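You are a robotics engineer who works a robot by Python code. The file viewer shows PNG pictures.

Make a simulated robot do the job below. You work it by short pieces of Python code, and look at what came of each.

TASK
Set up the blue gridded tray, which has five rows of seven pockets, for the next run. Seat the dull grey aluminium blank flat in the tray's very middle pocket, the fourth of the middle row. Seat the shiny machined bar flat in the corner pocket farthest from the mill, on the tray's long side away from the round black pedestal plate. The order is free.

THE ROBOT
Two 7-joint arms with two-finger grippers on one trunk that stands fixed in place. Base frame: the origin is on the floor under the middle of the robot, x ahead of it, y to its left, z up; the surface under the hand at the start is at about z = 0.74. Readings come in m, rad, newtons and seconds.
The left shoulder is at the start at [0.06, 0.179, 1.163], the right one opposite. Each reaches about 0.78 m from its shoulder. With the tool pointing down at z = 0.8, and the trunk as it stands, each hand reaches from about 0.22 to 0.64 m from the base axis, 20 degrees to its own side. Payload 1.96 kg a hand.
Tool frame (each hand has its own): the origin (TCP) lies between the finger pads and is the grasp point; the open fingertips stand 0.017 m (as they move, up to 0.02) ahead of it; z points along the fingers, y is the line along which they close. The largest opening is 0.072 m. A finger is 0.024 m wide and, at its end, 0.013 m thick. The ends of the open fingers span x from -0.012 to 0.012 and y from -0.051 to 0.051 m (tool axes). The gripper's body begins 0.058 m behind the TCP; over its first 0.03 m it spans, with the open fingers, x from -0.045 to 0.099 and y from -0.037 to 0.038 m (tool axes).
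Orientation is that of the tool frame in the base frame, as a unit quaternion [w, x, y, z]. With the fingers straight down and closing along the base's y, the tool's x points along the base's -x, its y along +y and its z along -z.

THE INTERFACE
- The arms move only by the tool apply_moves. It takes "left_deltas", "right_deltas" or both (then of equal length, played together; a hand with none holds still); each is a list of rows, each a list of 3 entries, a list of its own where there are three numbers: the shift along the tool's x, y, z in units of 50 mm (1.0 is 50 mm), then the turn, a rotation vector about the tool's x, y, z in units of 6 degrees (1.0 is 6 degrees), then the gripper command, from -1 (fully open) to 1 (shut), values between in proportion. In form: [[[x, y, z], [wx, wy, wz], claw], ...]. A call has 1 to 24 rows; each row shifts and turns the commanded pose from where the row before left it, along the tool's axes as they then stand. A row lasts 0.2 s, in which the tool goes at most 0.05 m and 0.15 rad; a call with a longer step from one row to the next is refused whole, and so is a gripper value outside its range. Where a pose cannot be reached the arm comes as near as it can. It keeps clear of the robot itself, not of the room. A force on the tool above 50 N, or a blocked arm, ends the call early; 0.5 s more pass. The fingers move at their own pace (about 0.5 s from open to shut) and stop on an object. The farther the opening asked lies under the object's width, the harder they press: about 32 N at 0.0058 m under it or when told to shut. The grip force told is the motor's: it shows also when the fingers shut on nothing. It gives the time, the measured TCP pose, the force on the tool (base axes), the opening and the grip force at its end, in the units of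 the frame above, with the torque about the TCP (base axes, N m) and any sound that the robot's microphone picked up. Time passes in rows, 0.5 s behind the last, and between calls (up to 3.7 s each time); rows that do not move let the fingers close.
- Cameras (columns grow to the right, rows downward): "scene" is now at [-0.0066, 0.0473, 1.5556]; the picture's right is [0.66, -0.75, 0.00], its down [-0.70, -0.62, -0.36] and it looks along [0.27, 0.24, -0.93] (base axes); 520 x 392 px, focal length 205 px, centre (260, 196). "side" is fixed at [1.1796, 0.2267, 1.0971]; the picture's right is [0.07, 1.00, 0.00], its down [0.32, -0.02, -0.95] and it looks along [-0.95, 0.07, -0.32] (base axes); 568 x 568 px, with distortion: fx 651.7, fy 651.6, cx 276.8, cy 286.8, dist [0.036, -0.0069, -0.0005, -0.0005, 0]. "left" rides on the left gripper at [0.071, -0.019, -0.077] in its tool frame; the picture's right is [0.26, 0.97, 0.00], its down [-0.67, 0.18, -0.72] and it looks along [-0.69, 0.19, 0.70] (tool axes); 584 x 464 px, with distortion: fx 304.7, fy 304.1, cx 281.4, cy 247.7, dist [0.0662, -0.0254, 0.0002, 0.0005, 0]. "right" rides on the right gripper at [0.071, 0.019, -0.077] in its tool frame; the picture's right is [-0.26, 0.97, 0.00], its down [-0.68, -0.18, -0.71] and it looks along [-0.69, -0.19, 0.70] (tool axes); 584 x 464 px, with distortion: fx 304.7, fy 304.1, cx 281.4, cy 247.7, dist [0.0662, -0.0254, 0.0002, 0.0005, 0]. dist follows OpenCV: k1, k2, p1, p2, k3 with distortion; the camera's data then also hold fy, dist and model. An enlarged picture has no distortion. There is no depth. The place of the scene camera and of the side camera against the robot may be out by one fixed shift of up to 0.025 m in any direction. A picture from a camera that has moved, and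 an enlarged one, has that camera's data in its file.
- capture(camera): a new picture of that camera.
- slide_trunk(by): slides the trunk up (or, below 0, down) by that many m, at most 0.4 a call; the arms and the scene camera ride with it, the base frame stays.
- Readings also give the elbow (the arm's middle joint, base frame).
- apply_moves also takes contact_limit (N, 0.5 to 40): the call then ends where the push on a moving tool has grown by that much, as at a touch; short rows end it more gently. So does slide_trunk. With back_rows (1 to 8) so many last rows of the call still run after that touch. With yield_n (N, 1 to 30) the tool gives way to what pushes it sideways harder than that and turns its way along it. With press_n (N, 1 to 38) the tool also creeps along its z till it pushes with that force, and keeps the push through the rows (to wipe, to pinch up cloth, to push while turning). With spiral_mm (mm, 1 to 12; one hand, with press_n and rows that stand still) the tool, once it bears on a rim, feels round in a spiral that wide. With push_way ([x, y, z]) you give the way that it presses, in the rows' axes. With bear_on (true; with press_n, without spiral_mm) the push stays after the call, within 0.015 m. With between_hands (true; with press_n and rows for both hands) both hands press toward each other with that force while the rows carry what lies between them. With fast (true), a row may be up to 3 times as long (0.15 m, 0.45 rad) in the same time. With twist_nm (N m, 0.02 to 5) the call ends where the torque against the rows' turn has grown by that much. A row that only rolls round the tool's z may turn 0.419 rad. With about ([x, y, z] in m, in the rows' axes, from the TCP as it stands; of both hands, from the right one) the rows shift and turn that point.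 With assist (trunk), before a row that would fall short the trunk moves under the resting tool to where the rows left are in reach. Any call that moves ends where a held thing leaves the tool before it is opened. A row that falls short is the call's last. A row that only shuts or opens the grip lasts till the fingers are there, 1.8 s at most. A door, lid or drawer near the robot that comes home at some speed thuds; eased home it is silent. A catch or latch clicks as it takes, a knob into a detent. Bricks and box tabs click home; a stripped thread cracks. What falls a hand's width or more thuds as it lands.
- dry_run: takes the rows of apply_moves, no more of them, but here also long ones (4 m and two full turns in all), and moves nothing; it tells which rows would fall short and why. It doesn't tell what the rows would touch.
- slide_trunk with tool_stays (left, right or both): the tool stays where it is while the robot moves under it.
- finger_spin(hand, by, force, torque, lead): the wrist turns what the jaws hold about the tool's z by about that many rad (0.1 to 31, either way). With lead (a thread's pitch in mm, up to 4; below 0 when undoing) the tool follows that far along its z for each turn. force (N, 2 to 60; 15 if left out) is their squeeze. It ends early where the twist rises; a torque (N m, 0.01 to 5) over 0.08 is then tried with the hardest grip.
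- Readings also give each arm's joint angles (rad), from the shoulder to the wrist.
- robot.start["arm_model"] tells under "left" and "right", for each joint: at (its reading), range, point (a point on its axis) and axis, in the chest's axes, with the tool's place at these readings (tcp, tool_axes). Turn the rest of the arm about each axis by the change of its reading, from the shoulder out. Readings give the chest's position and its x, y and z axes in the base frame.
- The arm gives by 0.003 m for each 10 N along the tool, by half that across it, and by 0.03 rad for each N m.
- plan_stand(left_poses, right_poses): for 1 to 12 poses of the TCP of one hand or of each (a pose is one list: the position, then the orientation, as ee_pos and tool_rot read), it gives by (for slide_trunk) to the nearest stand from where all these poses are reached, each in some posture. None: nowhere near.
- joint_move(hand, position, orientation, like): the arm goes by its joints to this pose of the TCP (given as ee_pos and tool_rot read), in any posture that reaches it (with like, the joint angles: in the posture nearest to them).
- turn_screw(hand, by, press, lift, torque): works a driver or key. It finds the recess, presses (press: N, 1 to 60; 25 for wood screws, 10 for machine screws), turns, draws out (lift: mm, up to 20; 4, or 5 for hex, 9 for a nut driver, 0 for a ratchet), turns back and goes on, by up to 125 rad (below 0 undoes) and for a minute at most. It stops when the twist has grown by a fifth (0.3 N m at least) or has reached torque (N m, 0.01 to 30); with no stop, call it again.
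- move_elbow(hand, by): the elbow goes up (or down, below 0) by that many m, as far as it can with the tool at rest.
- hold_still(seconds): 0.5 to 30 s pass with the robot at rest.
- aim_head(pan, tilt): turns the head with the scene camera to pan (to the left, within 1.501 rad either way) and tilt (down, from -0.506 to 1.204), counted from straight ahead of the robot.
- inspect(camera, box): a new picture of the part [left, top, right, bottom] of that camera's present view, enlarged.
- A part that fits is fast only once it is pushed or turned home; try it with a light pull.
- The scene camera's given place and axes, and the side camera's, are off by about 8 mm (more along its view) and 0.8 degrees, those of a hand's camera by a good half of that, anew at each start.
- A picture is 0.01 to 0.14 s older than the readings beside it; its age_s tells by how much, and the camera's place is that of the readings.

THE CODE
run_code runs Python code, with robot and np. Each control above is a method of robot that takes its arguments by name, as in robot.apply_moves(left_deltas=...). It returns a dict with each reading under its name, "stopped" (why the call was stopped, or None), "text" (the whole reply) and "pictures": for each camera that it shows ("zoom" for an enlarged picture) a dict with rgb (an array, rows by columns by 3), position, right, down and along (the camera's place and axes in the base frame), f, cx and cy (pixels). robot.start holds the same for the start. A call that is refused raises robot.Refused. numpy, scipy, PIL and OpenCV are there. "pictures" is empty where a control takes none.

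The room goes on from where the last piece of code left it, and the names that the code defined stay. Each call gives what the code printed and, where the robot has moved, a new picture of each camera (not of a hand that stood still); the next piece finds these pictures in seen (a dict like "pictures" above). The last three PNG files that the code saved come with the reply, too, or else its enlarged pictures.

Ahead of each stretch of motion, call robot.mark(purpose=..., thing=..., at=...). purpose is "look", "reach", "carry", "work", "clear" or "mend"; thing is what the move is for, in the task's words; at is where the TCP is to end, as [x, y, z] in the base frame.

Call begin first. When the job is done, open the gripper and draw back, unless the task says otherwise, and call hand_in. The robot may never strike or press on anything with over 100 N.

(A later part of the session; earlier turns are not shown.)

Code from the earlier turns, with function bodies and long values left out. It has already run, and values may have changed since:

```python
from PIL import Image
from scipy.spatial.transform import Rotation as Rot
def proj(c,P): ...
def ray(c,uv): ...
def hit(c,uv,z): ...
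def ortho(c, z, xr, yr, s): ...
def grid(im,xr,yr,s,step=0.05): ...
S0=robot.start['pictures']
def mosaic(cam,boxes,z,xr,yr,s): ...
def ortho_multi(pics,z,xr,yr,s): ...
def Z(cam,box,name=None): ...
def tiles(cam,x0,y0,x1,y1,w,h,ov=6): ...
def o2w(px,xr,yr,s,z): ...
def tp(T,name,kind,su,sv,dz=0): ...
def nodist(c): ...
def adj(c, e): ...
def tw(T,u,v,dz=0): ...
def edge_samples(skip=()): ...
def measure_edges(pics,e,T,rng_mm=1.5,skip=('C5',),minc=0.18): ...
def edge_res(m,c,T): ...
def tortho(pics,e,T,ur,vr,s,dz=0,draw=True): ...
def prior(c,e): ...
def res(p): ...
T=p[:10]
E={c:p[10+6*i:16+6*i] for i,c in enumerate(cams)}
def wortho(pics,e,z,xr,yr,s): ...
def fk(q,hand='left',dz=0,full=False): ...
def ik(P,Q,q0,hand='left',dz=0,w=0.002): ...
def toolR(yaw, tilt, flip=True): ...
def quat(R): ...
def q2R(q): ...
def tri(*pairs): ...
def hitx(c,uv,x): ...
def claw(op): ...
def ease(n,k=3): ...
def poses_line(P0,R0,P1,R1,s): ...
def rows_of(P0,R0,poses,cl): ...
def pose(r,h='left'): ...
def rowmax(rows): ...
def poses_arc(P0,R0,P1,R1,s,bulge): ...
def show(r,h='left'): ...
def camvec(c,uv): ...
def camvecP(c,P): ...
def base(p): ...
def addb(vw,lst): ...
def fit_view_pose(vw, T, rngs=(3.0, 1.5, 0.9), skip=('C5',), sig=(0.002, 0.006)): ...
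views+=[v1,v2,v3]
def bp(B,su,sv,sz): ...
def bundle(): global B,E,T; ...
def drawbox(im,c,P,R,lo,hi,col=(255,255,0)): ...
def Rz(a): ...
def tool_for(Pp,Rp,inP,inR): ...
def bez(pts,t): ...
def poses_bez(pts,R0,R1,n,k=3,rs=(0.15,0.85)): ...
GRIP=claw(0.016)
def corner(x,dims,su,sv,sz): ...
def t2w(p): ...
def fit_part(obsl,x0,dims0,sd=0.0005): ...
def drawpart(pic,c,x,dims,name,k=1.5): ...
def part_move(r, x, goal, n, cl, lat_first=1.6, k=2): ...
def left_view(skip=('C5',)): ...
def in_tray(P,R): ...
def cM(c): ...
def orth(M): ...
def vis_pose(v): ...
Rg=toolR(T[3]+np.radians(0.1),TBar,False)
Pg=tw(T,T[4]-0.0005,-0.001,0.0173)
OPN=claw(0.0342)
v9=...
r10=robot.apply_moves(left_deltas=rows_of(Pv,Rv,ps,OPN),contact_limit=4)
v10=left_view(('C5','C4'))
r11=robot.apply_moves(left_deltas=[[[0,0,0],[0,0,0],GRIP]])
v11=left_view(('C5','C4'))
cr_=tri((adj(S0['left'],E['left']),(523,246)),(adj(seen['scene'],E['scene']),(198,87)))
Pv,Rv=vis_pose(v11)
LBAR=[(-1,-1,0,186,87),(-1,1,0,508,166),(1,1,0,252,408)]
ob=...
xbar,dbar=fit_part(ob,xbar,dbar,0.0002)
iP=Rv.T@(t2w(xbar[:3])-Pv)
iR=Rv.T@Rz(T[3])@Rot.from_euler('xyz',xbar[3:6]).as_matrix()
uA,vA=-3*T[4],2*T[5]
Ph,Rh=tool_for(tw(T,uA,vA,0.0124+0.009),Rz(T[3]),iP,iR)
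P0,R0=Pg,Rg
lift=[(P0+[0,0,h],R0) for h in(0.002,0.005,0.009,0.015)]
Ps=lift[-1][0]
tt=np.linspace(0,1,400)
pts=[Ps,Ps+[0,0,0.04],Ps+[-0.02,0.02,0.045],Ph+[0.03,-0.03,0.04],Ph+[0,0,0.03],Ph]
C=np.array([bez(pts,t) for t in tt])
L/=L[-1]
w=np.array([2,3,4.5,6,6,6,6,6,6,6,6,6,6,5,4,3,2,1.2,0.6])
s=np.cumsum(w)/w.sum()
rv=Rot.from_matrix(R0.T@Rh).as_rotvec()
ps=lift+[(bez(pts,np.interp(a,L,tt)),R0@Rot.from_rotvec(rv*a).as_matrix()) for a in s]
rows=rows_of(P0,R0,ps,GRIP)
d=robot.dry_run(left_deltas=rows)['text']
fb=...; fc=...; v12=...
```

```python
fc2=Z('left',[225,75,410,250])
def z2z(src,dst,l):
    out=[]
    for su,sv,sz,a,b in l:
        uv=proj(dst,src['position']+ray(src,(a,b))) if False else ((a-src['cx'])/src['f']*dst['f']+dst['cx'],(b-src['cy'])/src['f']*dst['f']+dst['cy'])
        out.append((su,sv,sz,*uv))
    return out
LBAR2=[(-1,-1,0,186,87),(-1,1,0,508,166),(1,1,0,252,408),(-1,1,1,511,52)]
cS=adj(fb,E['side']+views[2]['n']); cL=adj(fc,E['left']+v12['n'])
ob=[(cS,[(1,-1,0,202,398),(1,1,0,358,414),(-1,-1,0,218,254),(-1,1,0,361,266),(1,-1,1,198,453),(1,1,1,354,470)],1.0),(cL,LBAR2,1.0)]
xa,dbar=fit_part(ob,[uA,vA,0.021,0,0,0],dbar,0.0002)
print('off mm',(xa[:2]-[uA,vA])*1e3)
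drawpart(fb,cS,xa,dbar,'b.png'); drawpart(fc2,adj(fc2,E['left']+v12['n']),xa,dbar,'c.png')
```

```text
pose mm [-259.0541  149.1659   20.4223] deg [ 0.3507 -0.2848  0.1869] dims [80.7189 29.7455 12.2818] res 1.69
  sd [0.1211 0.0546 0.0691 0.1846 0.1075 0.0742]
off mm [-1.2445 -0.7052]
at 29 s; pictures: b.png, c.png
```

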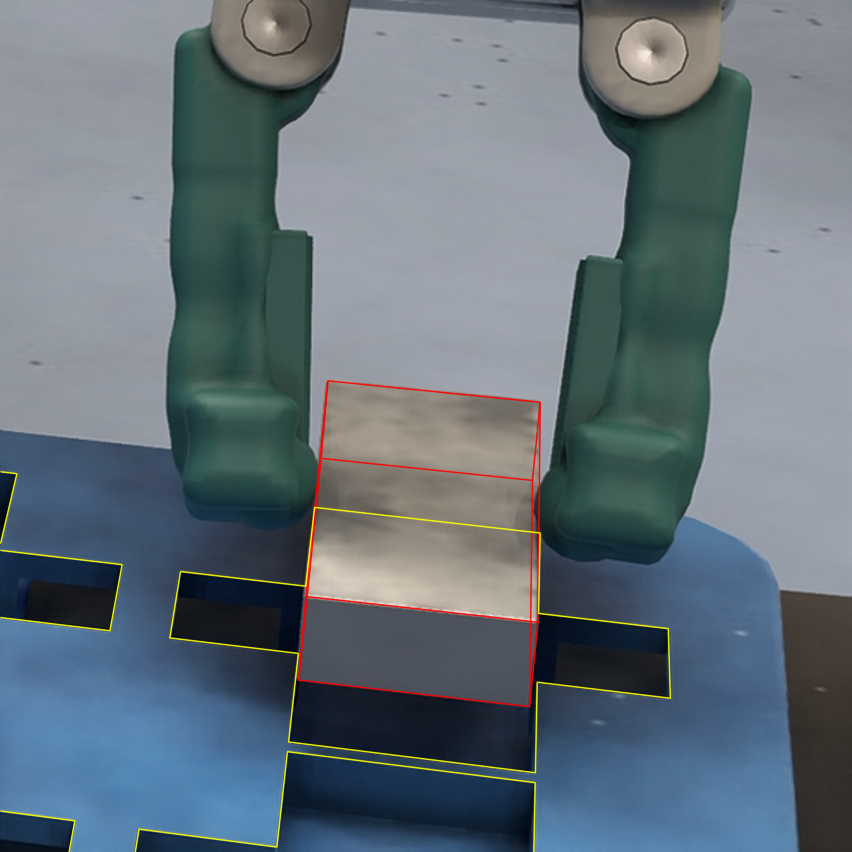

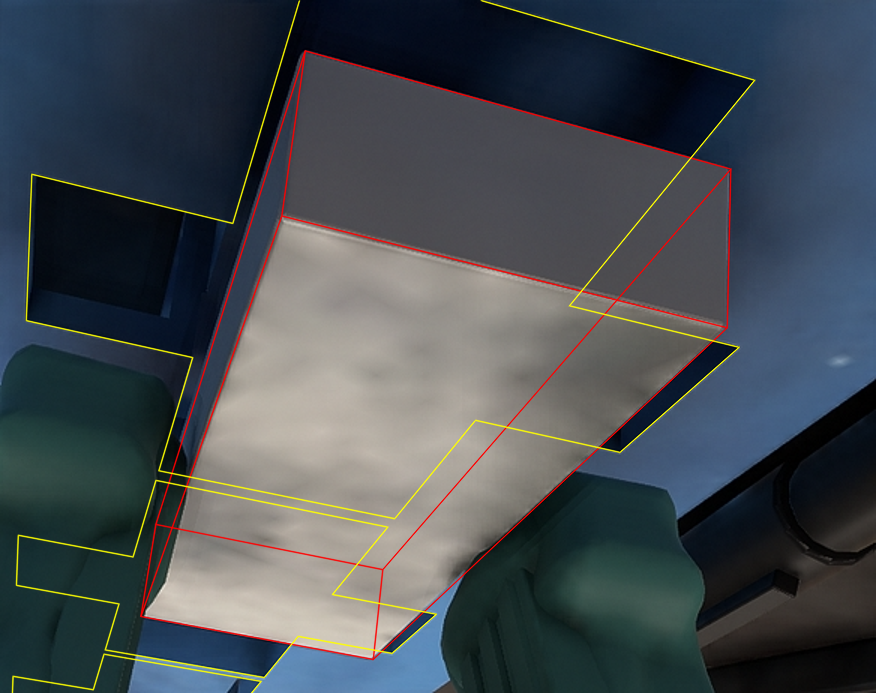

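```python
Pv,Rv=vis_pose(v12)
iP=Rv.T@(t2w(xa[:3])-Pv); iR=Rv.T@Rz(T[3])@Rot.from_euler('xyz',xa[3:6]).as_matrix()
def part_from(v):
    P,R=vis_pose(v); Rt=Rz(T[3])
    return np.r_[Rt.T@(P+R@iP-T[:3]),Rot.from_matrix(Rt.T@R@iR).as_euler('xyz')]
P1,R1=tool_for(tw(T,uA,vA,0.0143),Rz(T[3]),iP,iR)
ps=[]
for t,a in ((0.3,0.7),(0.7,1),(1,1)):
    p,q=poses_line(Pv,Rv,P1,R1,[a])[0]; p=p.copy(); p[2]=Pv[2]+(P1[2]-Pv[2])*t; ps.append((p,q))
robot.mark(purpose='carry',thing='shiny machined bar',at=[float(x) for x in P1])
r13=robot.apply_moves(left_deltas=rows_of(Pv,Rv,ps,GRIP)); show(r13)
v13=left_view(('C4','A1')); x13=part_from(v13); print((x13[:3]-[uA,vA,0])*1e3,np.degrees(x13[3:]))
fb=Z('side',[430,290,525,385]); fc2=Z('left',[225,75,410,250])
drawpart(fb,adj(fb,E['side']+views[2]['n']),x13,dbar,'b.png'); drawpart(fc2,adj(fc2,E['left']+v13['n']),x13,dbar,'c.png')
```

```text
{'stopped': None, 'time': 29.7, 'left_ee_pos': [0.4477, 0.5264, 0.789], 'left_tool_rot': [0.236, 0.186, 0.953, -0.041], 'left_contact_force': [0.2, -1.3, -0.3], 'left_moment': [-0.02, 0.0, 0.0], 'left_opening': 0.0298, 'left_finger_force': 32.2, 'left_joint angles': [1.304, 1.028, 0.611, 1.417, -0.068, 0.675, -1.321], 'left_elbow': [0.1467, 0.4094, 1.1288], 'chest position': [0.0011, 0.0011, 1.0118]}
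left 235 med mm 0.059 [ 0.0009 -0.0002 -0.0002 -0.0012 -0.0018 -0.    ]
[-0.2057 -0.712  14.8599] [0.0475 0.4185 0.188 ]
at 30 s; pictures: scene, left, side, b.png, c.png
```

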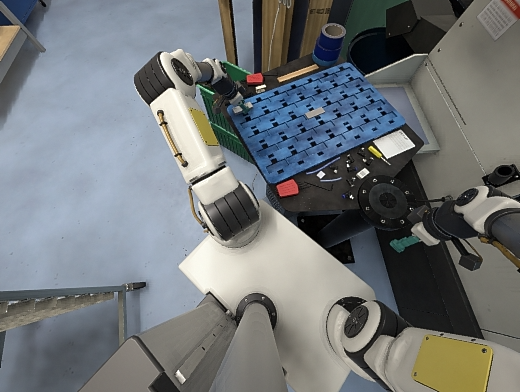

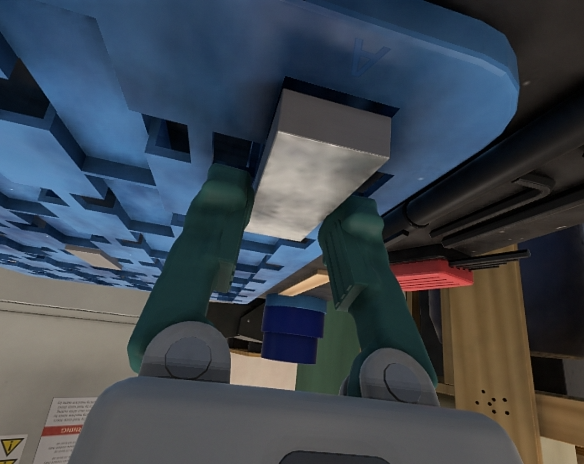

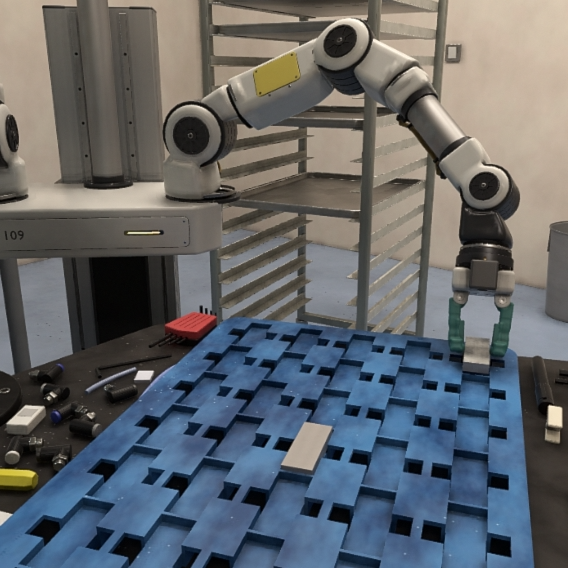

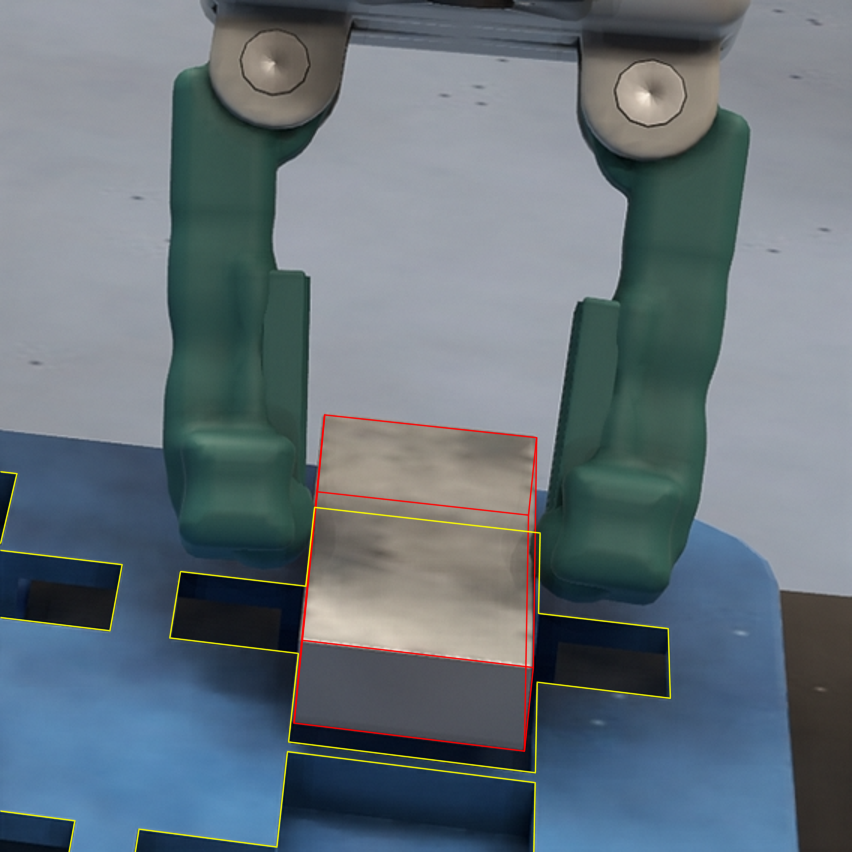

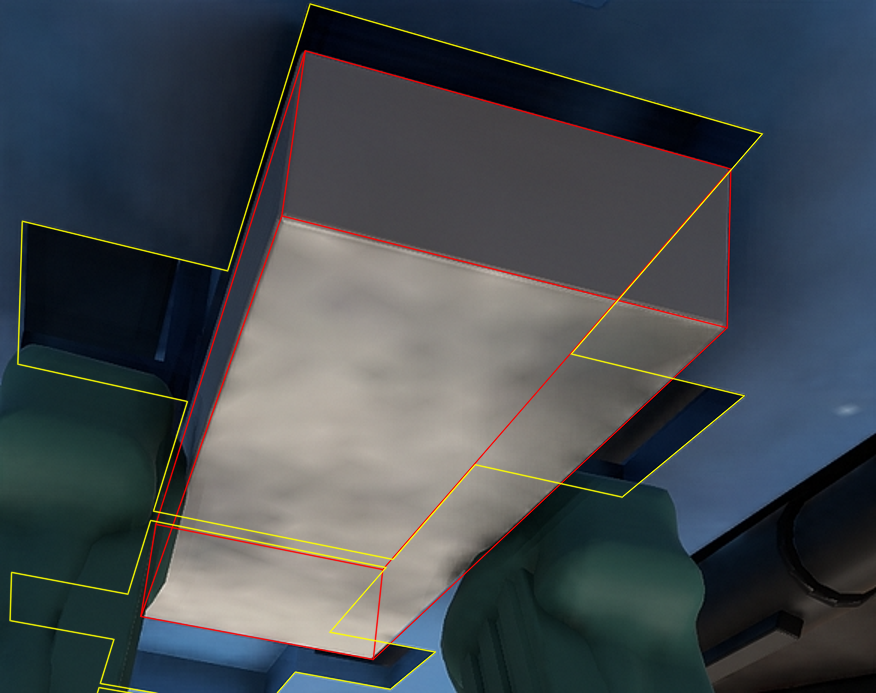

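```python
P,R=vis_pose(v13); Rt=Rz(T[3])
steps=[(0.0001,0.0006,z) for z in(-0.0007,-0.002,-0.004,-0.006,-0.008,-0.0095,-0.0105,-0.0113)]
ps=[(P+Rt@np.array(s),R) for s in steps]
robot.mark(purpose='carry',thing='shiny machined bar',at=[float(x) for x in ps[-2][0]])
r14=robot.apply_moves(left_deltas=rows_of(P,R,ps,GRIP),contact_limit=4); show(r14)
v14=left_view(('C4','A1')); x14=part_from(v14); print((x14[:3]-[uA,vA,0])*1e3,np.degrees(x14[3:]))
fb=Z('side',[430,290,525,385]); fc2=Z('left',[225,75,410,250])
drawpart(fb,adj(fb,E['side']+views[2]['n']),x14,dbar,'b.png'); drawpart(fc2,adj(fc2,E['left']+v14['n']),x14,dbar,'c.png')
```

```text
{'stopped': None, 'time': 31.5, 'left_ee_pos': [0.4476, 0.528, 0.7774], 'left_tool_rot': [0.236, 0.186, 0.953, -0.041], 'left_contact_force': [0.9, 0.0, 1.8], 'left_moment': [-0.05, 0.0, 0.03], 'left_opening': 0.0298, 'left_finger_force': 31.5, 'left_joint angles': [1.299, 1.056, 0.606, 1.403, -0.072, 0.66, -1.33], 'left_elbow': [0.1441, 0.4119, 1.1217], 'chest position': [0.001, 0.0009, 1.0119]}
left 228 med mm 0.065 [ 0.0002 -0.0001 -0.0008 -0.002  -0.0005  0.0005]
[-0.0309  0.0121  4.4456] [0.0821 0.333  0.216 ]
at 32 s; pictures: scene, left, side, b.png, c.png
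```

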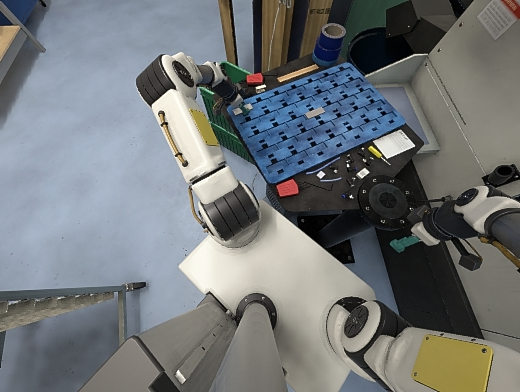

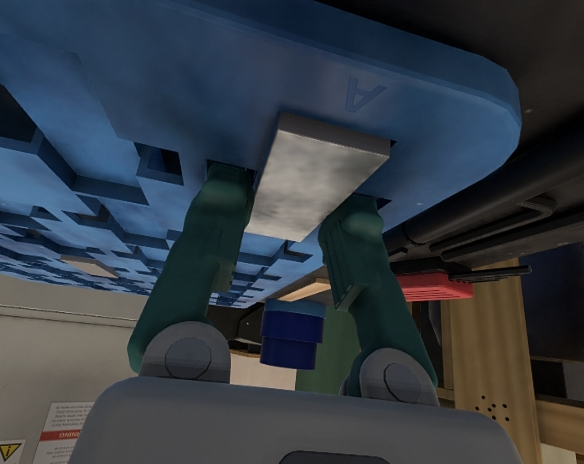

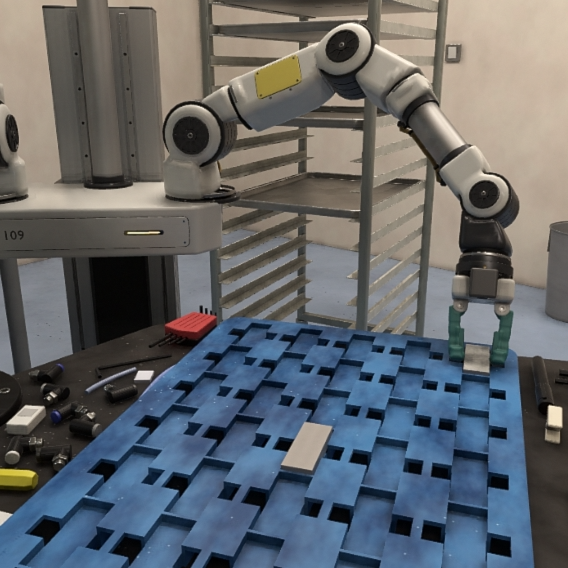

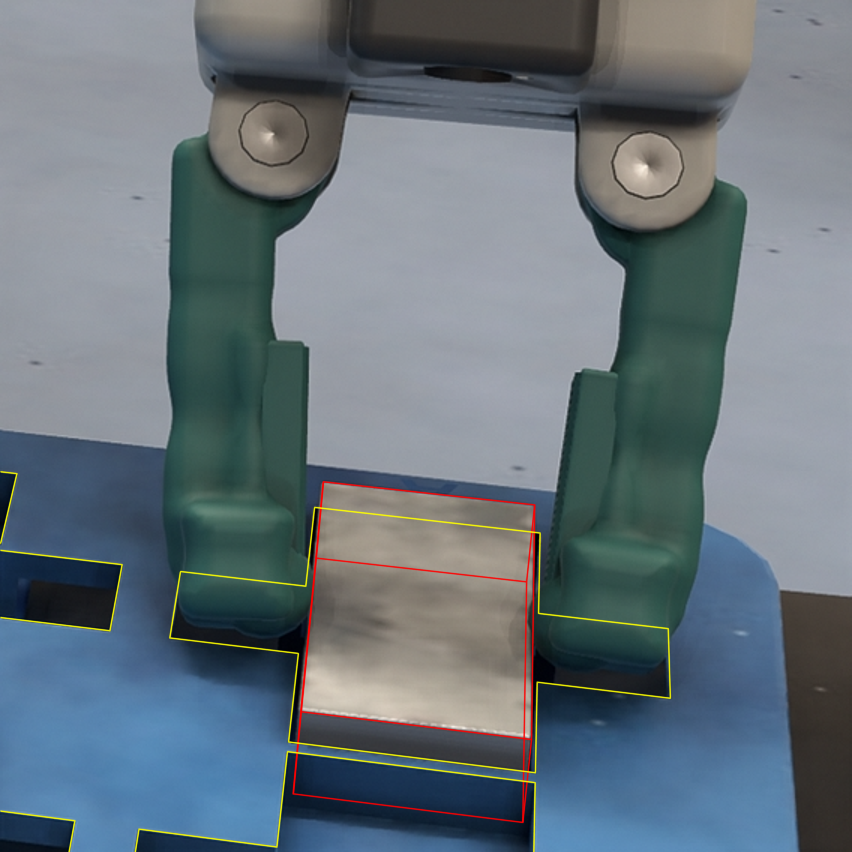

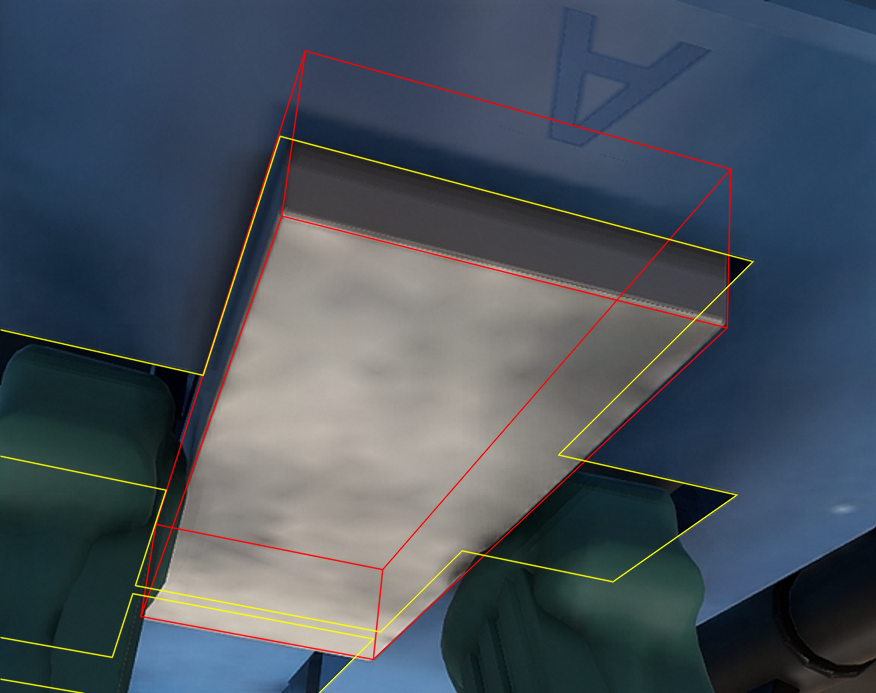

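```python
P,R=pose(r14)
offs=[(0,0,0),(0,0,0.005),(0,0,0.015),(-0.003,-0.002,0.035),(-0.012,-0.008,0.065),(-0.025,-0.018,0.095),(-0.038,-0.028,0.12),(-0.046,-0.034,0.134),(-0.05,-0.037,0.14)]
ps=[(P+np.array(o),R) for o in offs]
cl=[OPN,OPN,OPN,OPN,claw(0.045),claw(0.06),-1,-1,-1]
rows=rows_of(P,R,ps,cl)
d=robot.dry_run(left_deltas=rows)['text']; print(d)
if d.startswith('every row'):
    robot.mark(purpose='clear',thing='shiny machined bar',at=[float(x) for x in ps[-1][0]])
    r15=robot.apply_moves(left_deltas=rows[:1]); show(r15)
    if r15['left_finger_force']<5 and r15['left_opening']>0.033:
        r16=robot.apply_moves(left_deltas=rows[1:]); show(r16)
        ga=Z('side',[430,310,525,405],'a.png'); gb=Z('side',[262,400,357,495],'b.png'); gc=Z('scene',[205,40,425,206],'c.png')
```

```text
every row is in reach
{'stopped': None, 'time': 32.5, 'left_ee_pos': [0.4477, 0.5266, 0.7771], 'left_tool_rot': [0.236, 0.185, 0.953, -0.041], 'left_contact_force': [-0.6, 1.1, -0.4], 'left_mean force': [-0.05, 0.0, 1.08], 'left_moment': [0.02, -0.02, 0.01], 'left_opening': 0.032, 'left_finger_force': 0.0, 'left_joint angles': [1.295, 1.058, 0.604, 1.401, -0.073, 0.661, -1.328], 'left_elbow': [0.1438, 0.4134, 1.1199], 'chest position': [0.0011, 0.0009, 1.0118]}
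at 33 s; pictures: scene, side
```

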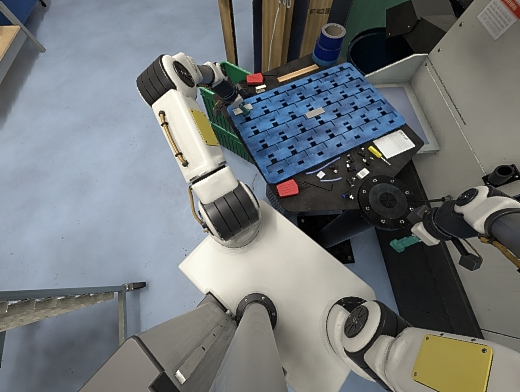

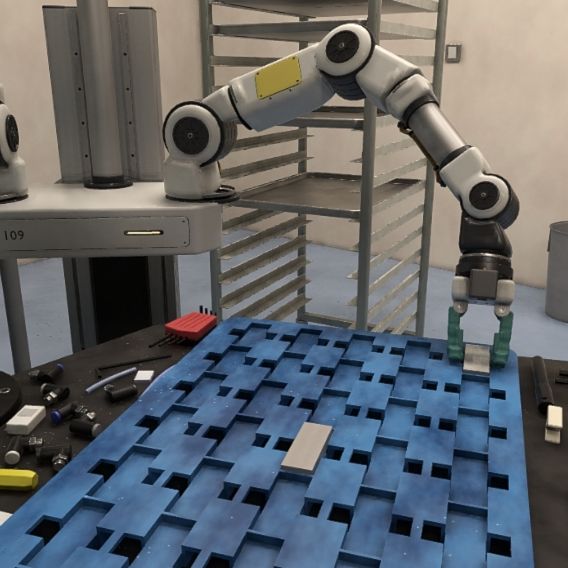

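```python
fb=Z('side',[430,300,525,395],'b.png'); fc=Z('left',[170,90,430,296],'c.png')
c=robot.capture(camera='side'); print({k:c[k] for k in c if k.startswith('left_') or k=='time'})
```

```text
{}
at 33 s; pictures: b.png, c.png
```

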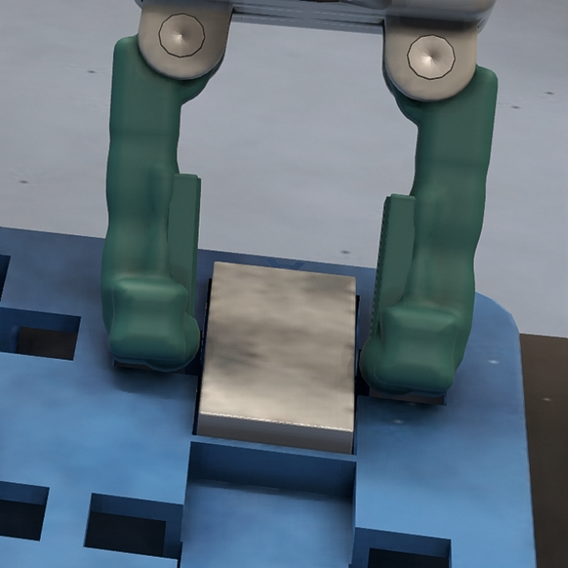

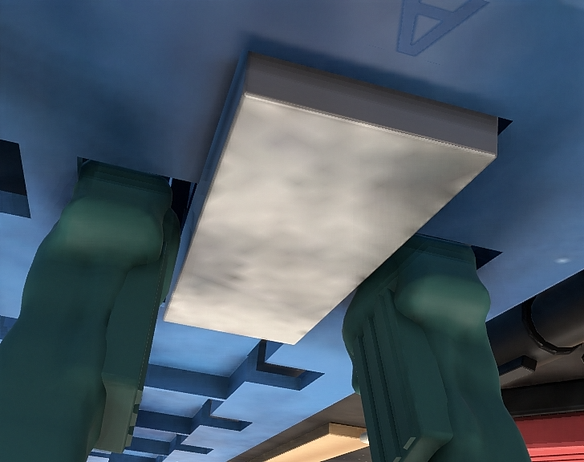

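```python
robot.mark(purpose='clear',thing='shiny machined bar',at=[float(x) for x in ps[-1][0]])
r16=robot.apply_moves(left_deltas=rows[1:]); show(r16)
ga=Z('side',[430,310,525,405],'a.png'); gb=Z('side',[262,400,357,495],'b.png'); gc=Z('scene',[205,40,425,206],'c.png')
```

```text
{'stopped': None, 'time': 34.5, 'left_ee_pos': [0.3984, 0.4898, 0.9161], 'left_tool_rot': [0.238, 0.187, 0.952, -0.043], 'left_contact_force': [0.7, -0.4, -0.5], 'left_moment': [0.05, -0.02, 0.03], 'left_opening': 0.072, 'left_finger_force': 0.1, 'left_joint angles': [1.564, 0.607, 0.806, 1.728, 0.052, 0.805, -1.312], 'left_elbow': [0.0862, 0.3538, 1.2201], 'chest position': [0.0008, 0.0006, 1.0122]}
at 35 s; pictures: scene, left, side, a.png, b.png, c.png
```

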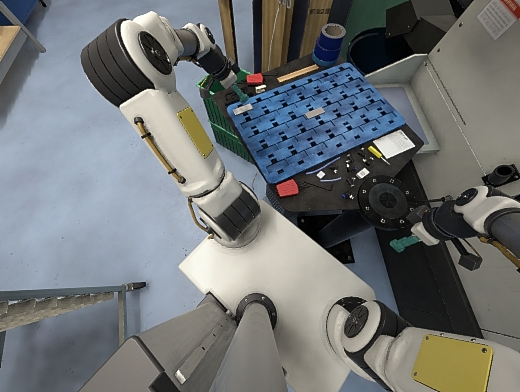

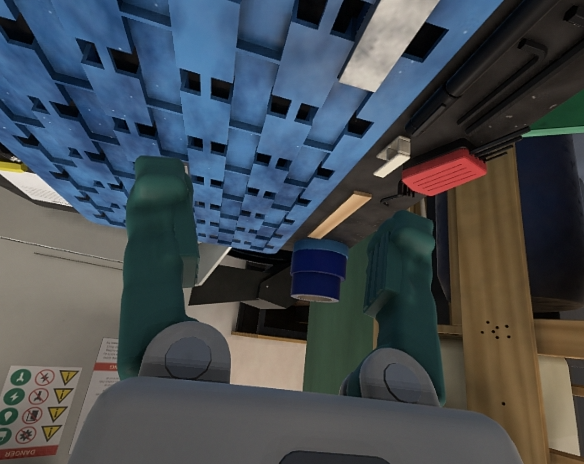

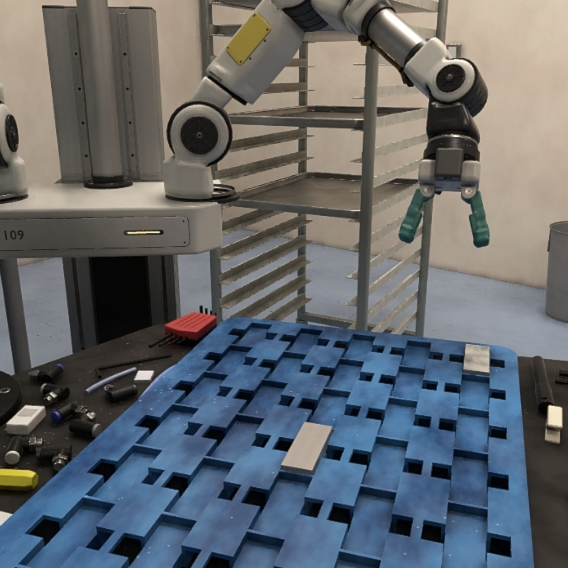

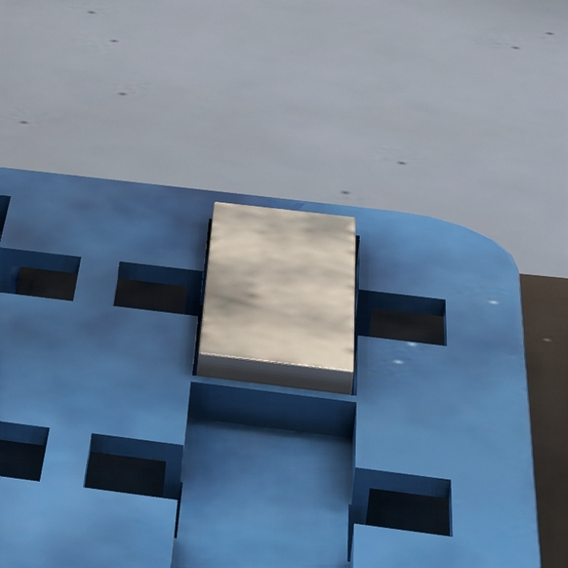

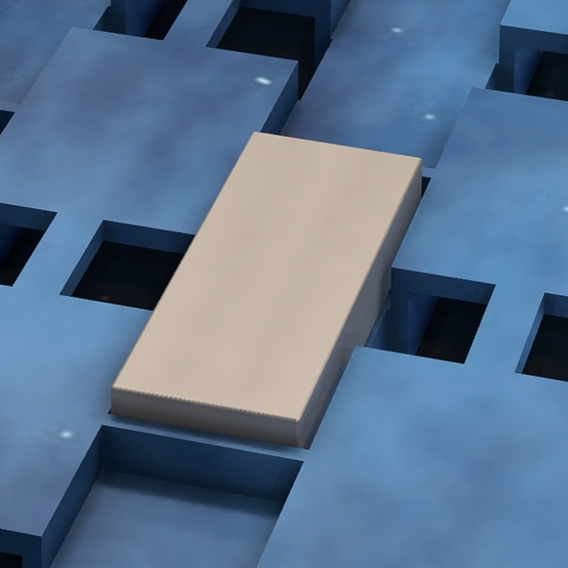

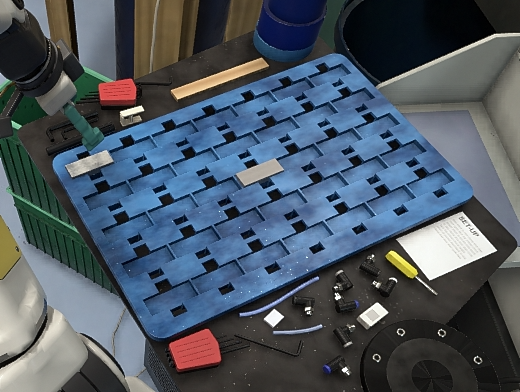

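```python
eS=E['side']+views[2]['n']
for nm,pic,l,c0 in(('bar',ga,[(1,-1,198,353),(1,1,353,370),(-1,-1,214,202),(-1,1,356,217)],(uA,vA)),('blank',gb,[(1,-1,112,387),(1,1,299,420),(-1,-1,254,131),(-1,1,422,158)],(0,0))):
    # top heights of the four corners, if the part lies centred in its pocket
    c=adj(pic,eS); hs=[]
    for su,sv,a,b in l:
        d=ray(c,(a,b)); Q=tw(T,c0[0]+su*0.0403,c0[1]+sv*0.0149); t=((Q-c['position'])[:2]@d[:2])/(d[:2]@d[:2]); hs.append((c['position'][2]+t*d[2]-T[2])*1e3)
    print(nm,np.round(hs,1))
s6=dict(cam='scene',pics=tiles('scene',215,50,420,200,87,65),pts=[],n=np.zeros(6)); s6['c']=base(s6['pics'][0])
fit_view_pose(s6,T,(3,1.5,0.9),skip=('A1','C4'))
Image.fromarray(tortho(s6['pics'],E['scene']+s6['n'],T,(-0.34,0.34),(-0.23,0.23),0.0007)).save('a.png')
```

```text
bar [4.5 4.9 4.5 4.7]
blank [4.1 4.1 4.2 4.1]
scene 560 med mm 0.034 [ 0.0001 -0.0001 -0.0001  0.0009  0.0001  0.0003]
at 35 s; pictures: a.png
```

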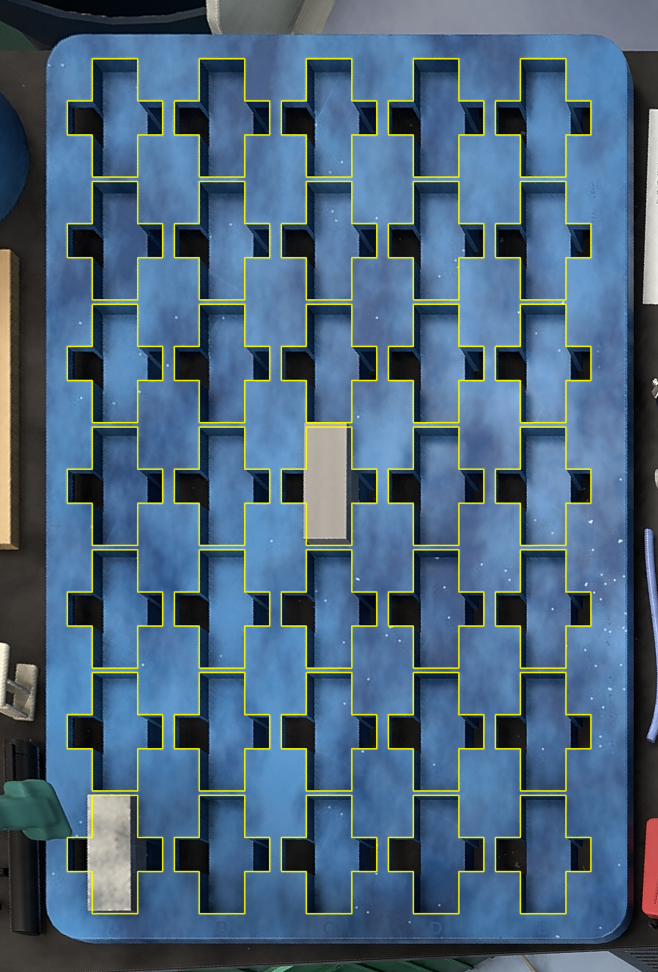

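Request:
hand_in()

```text
Handed in.
```

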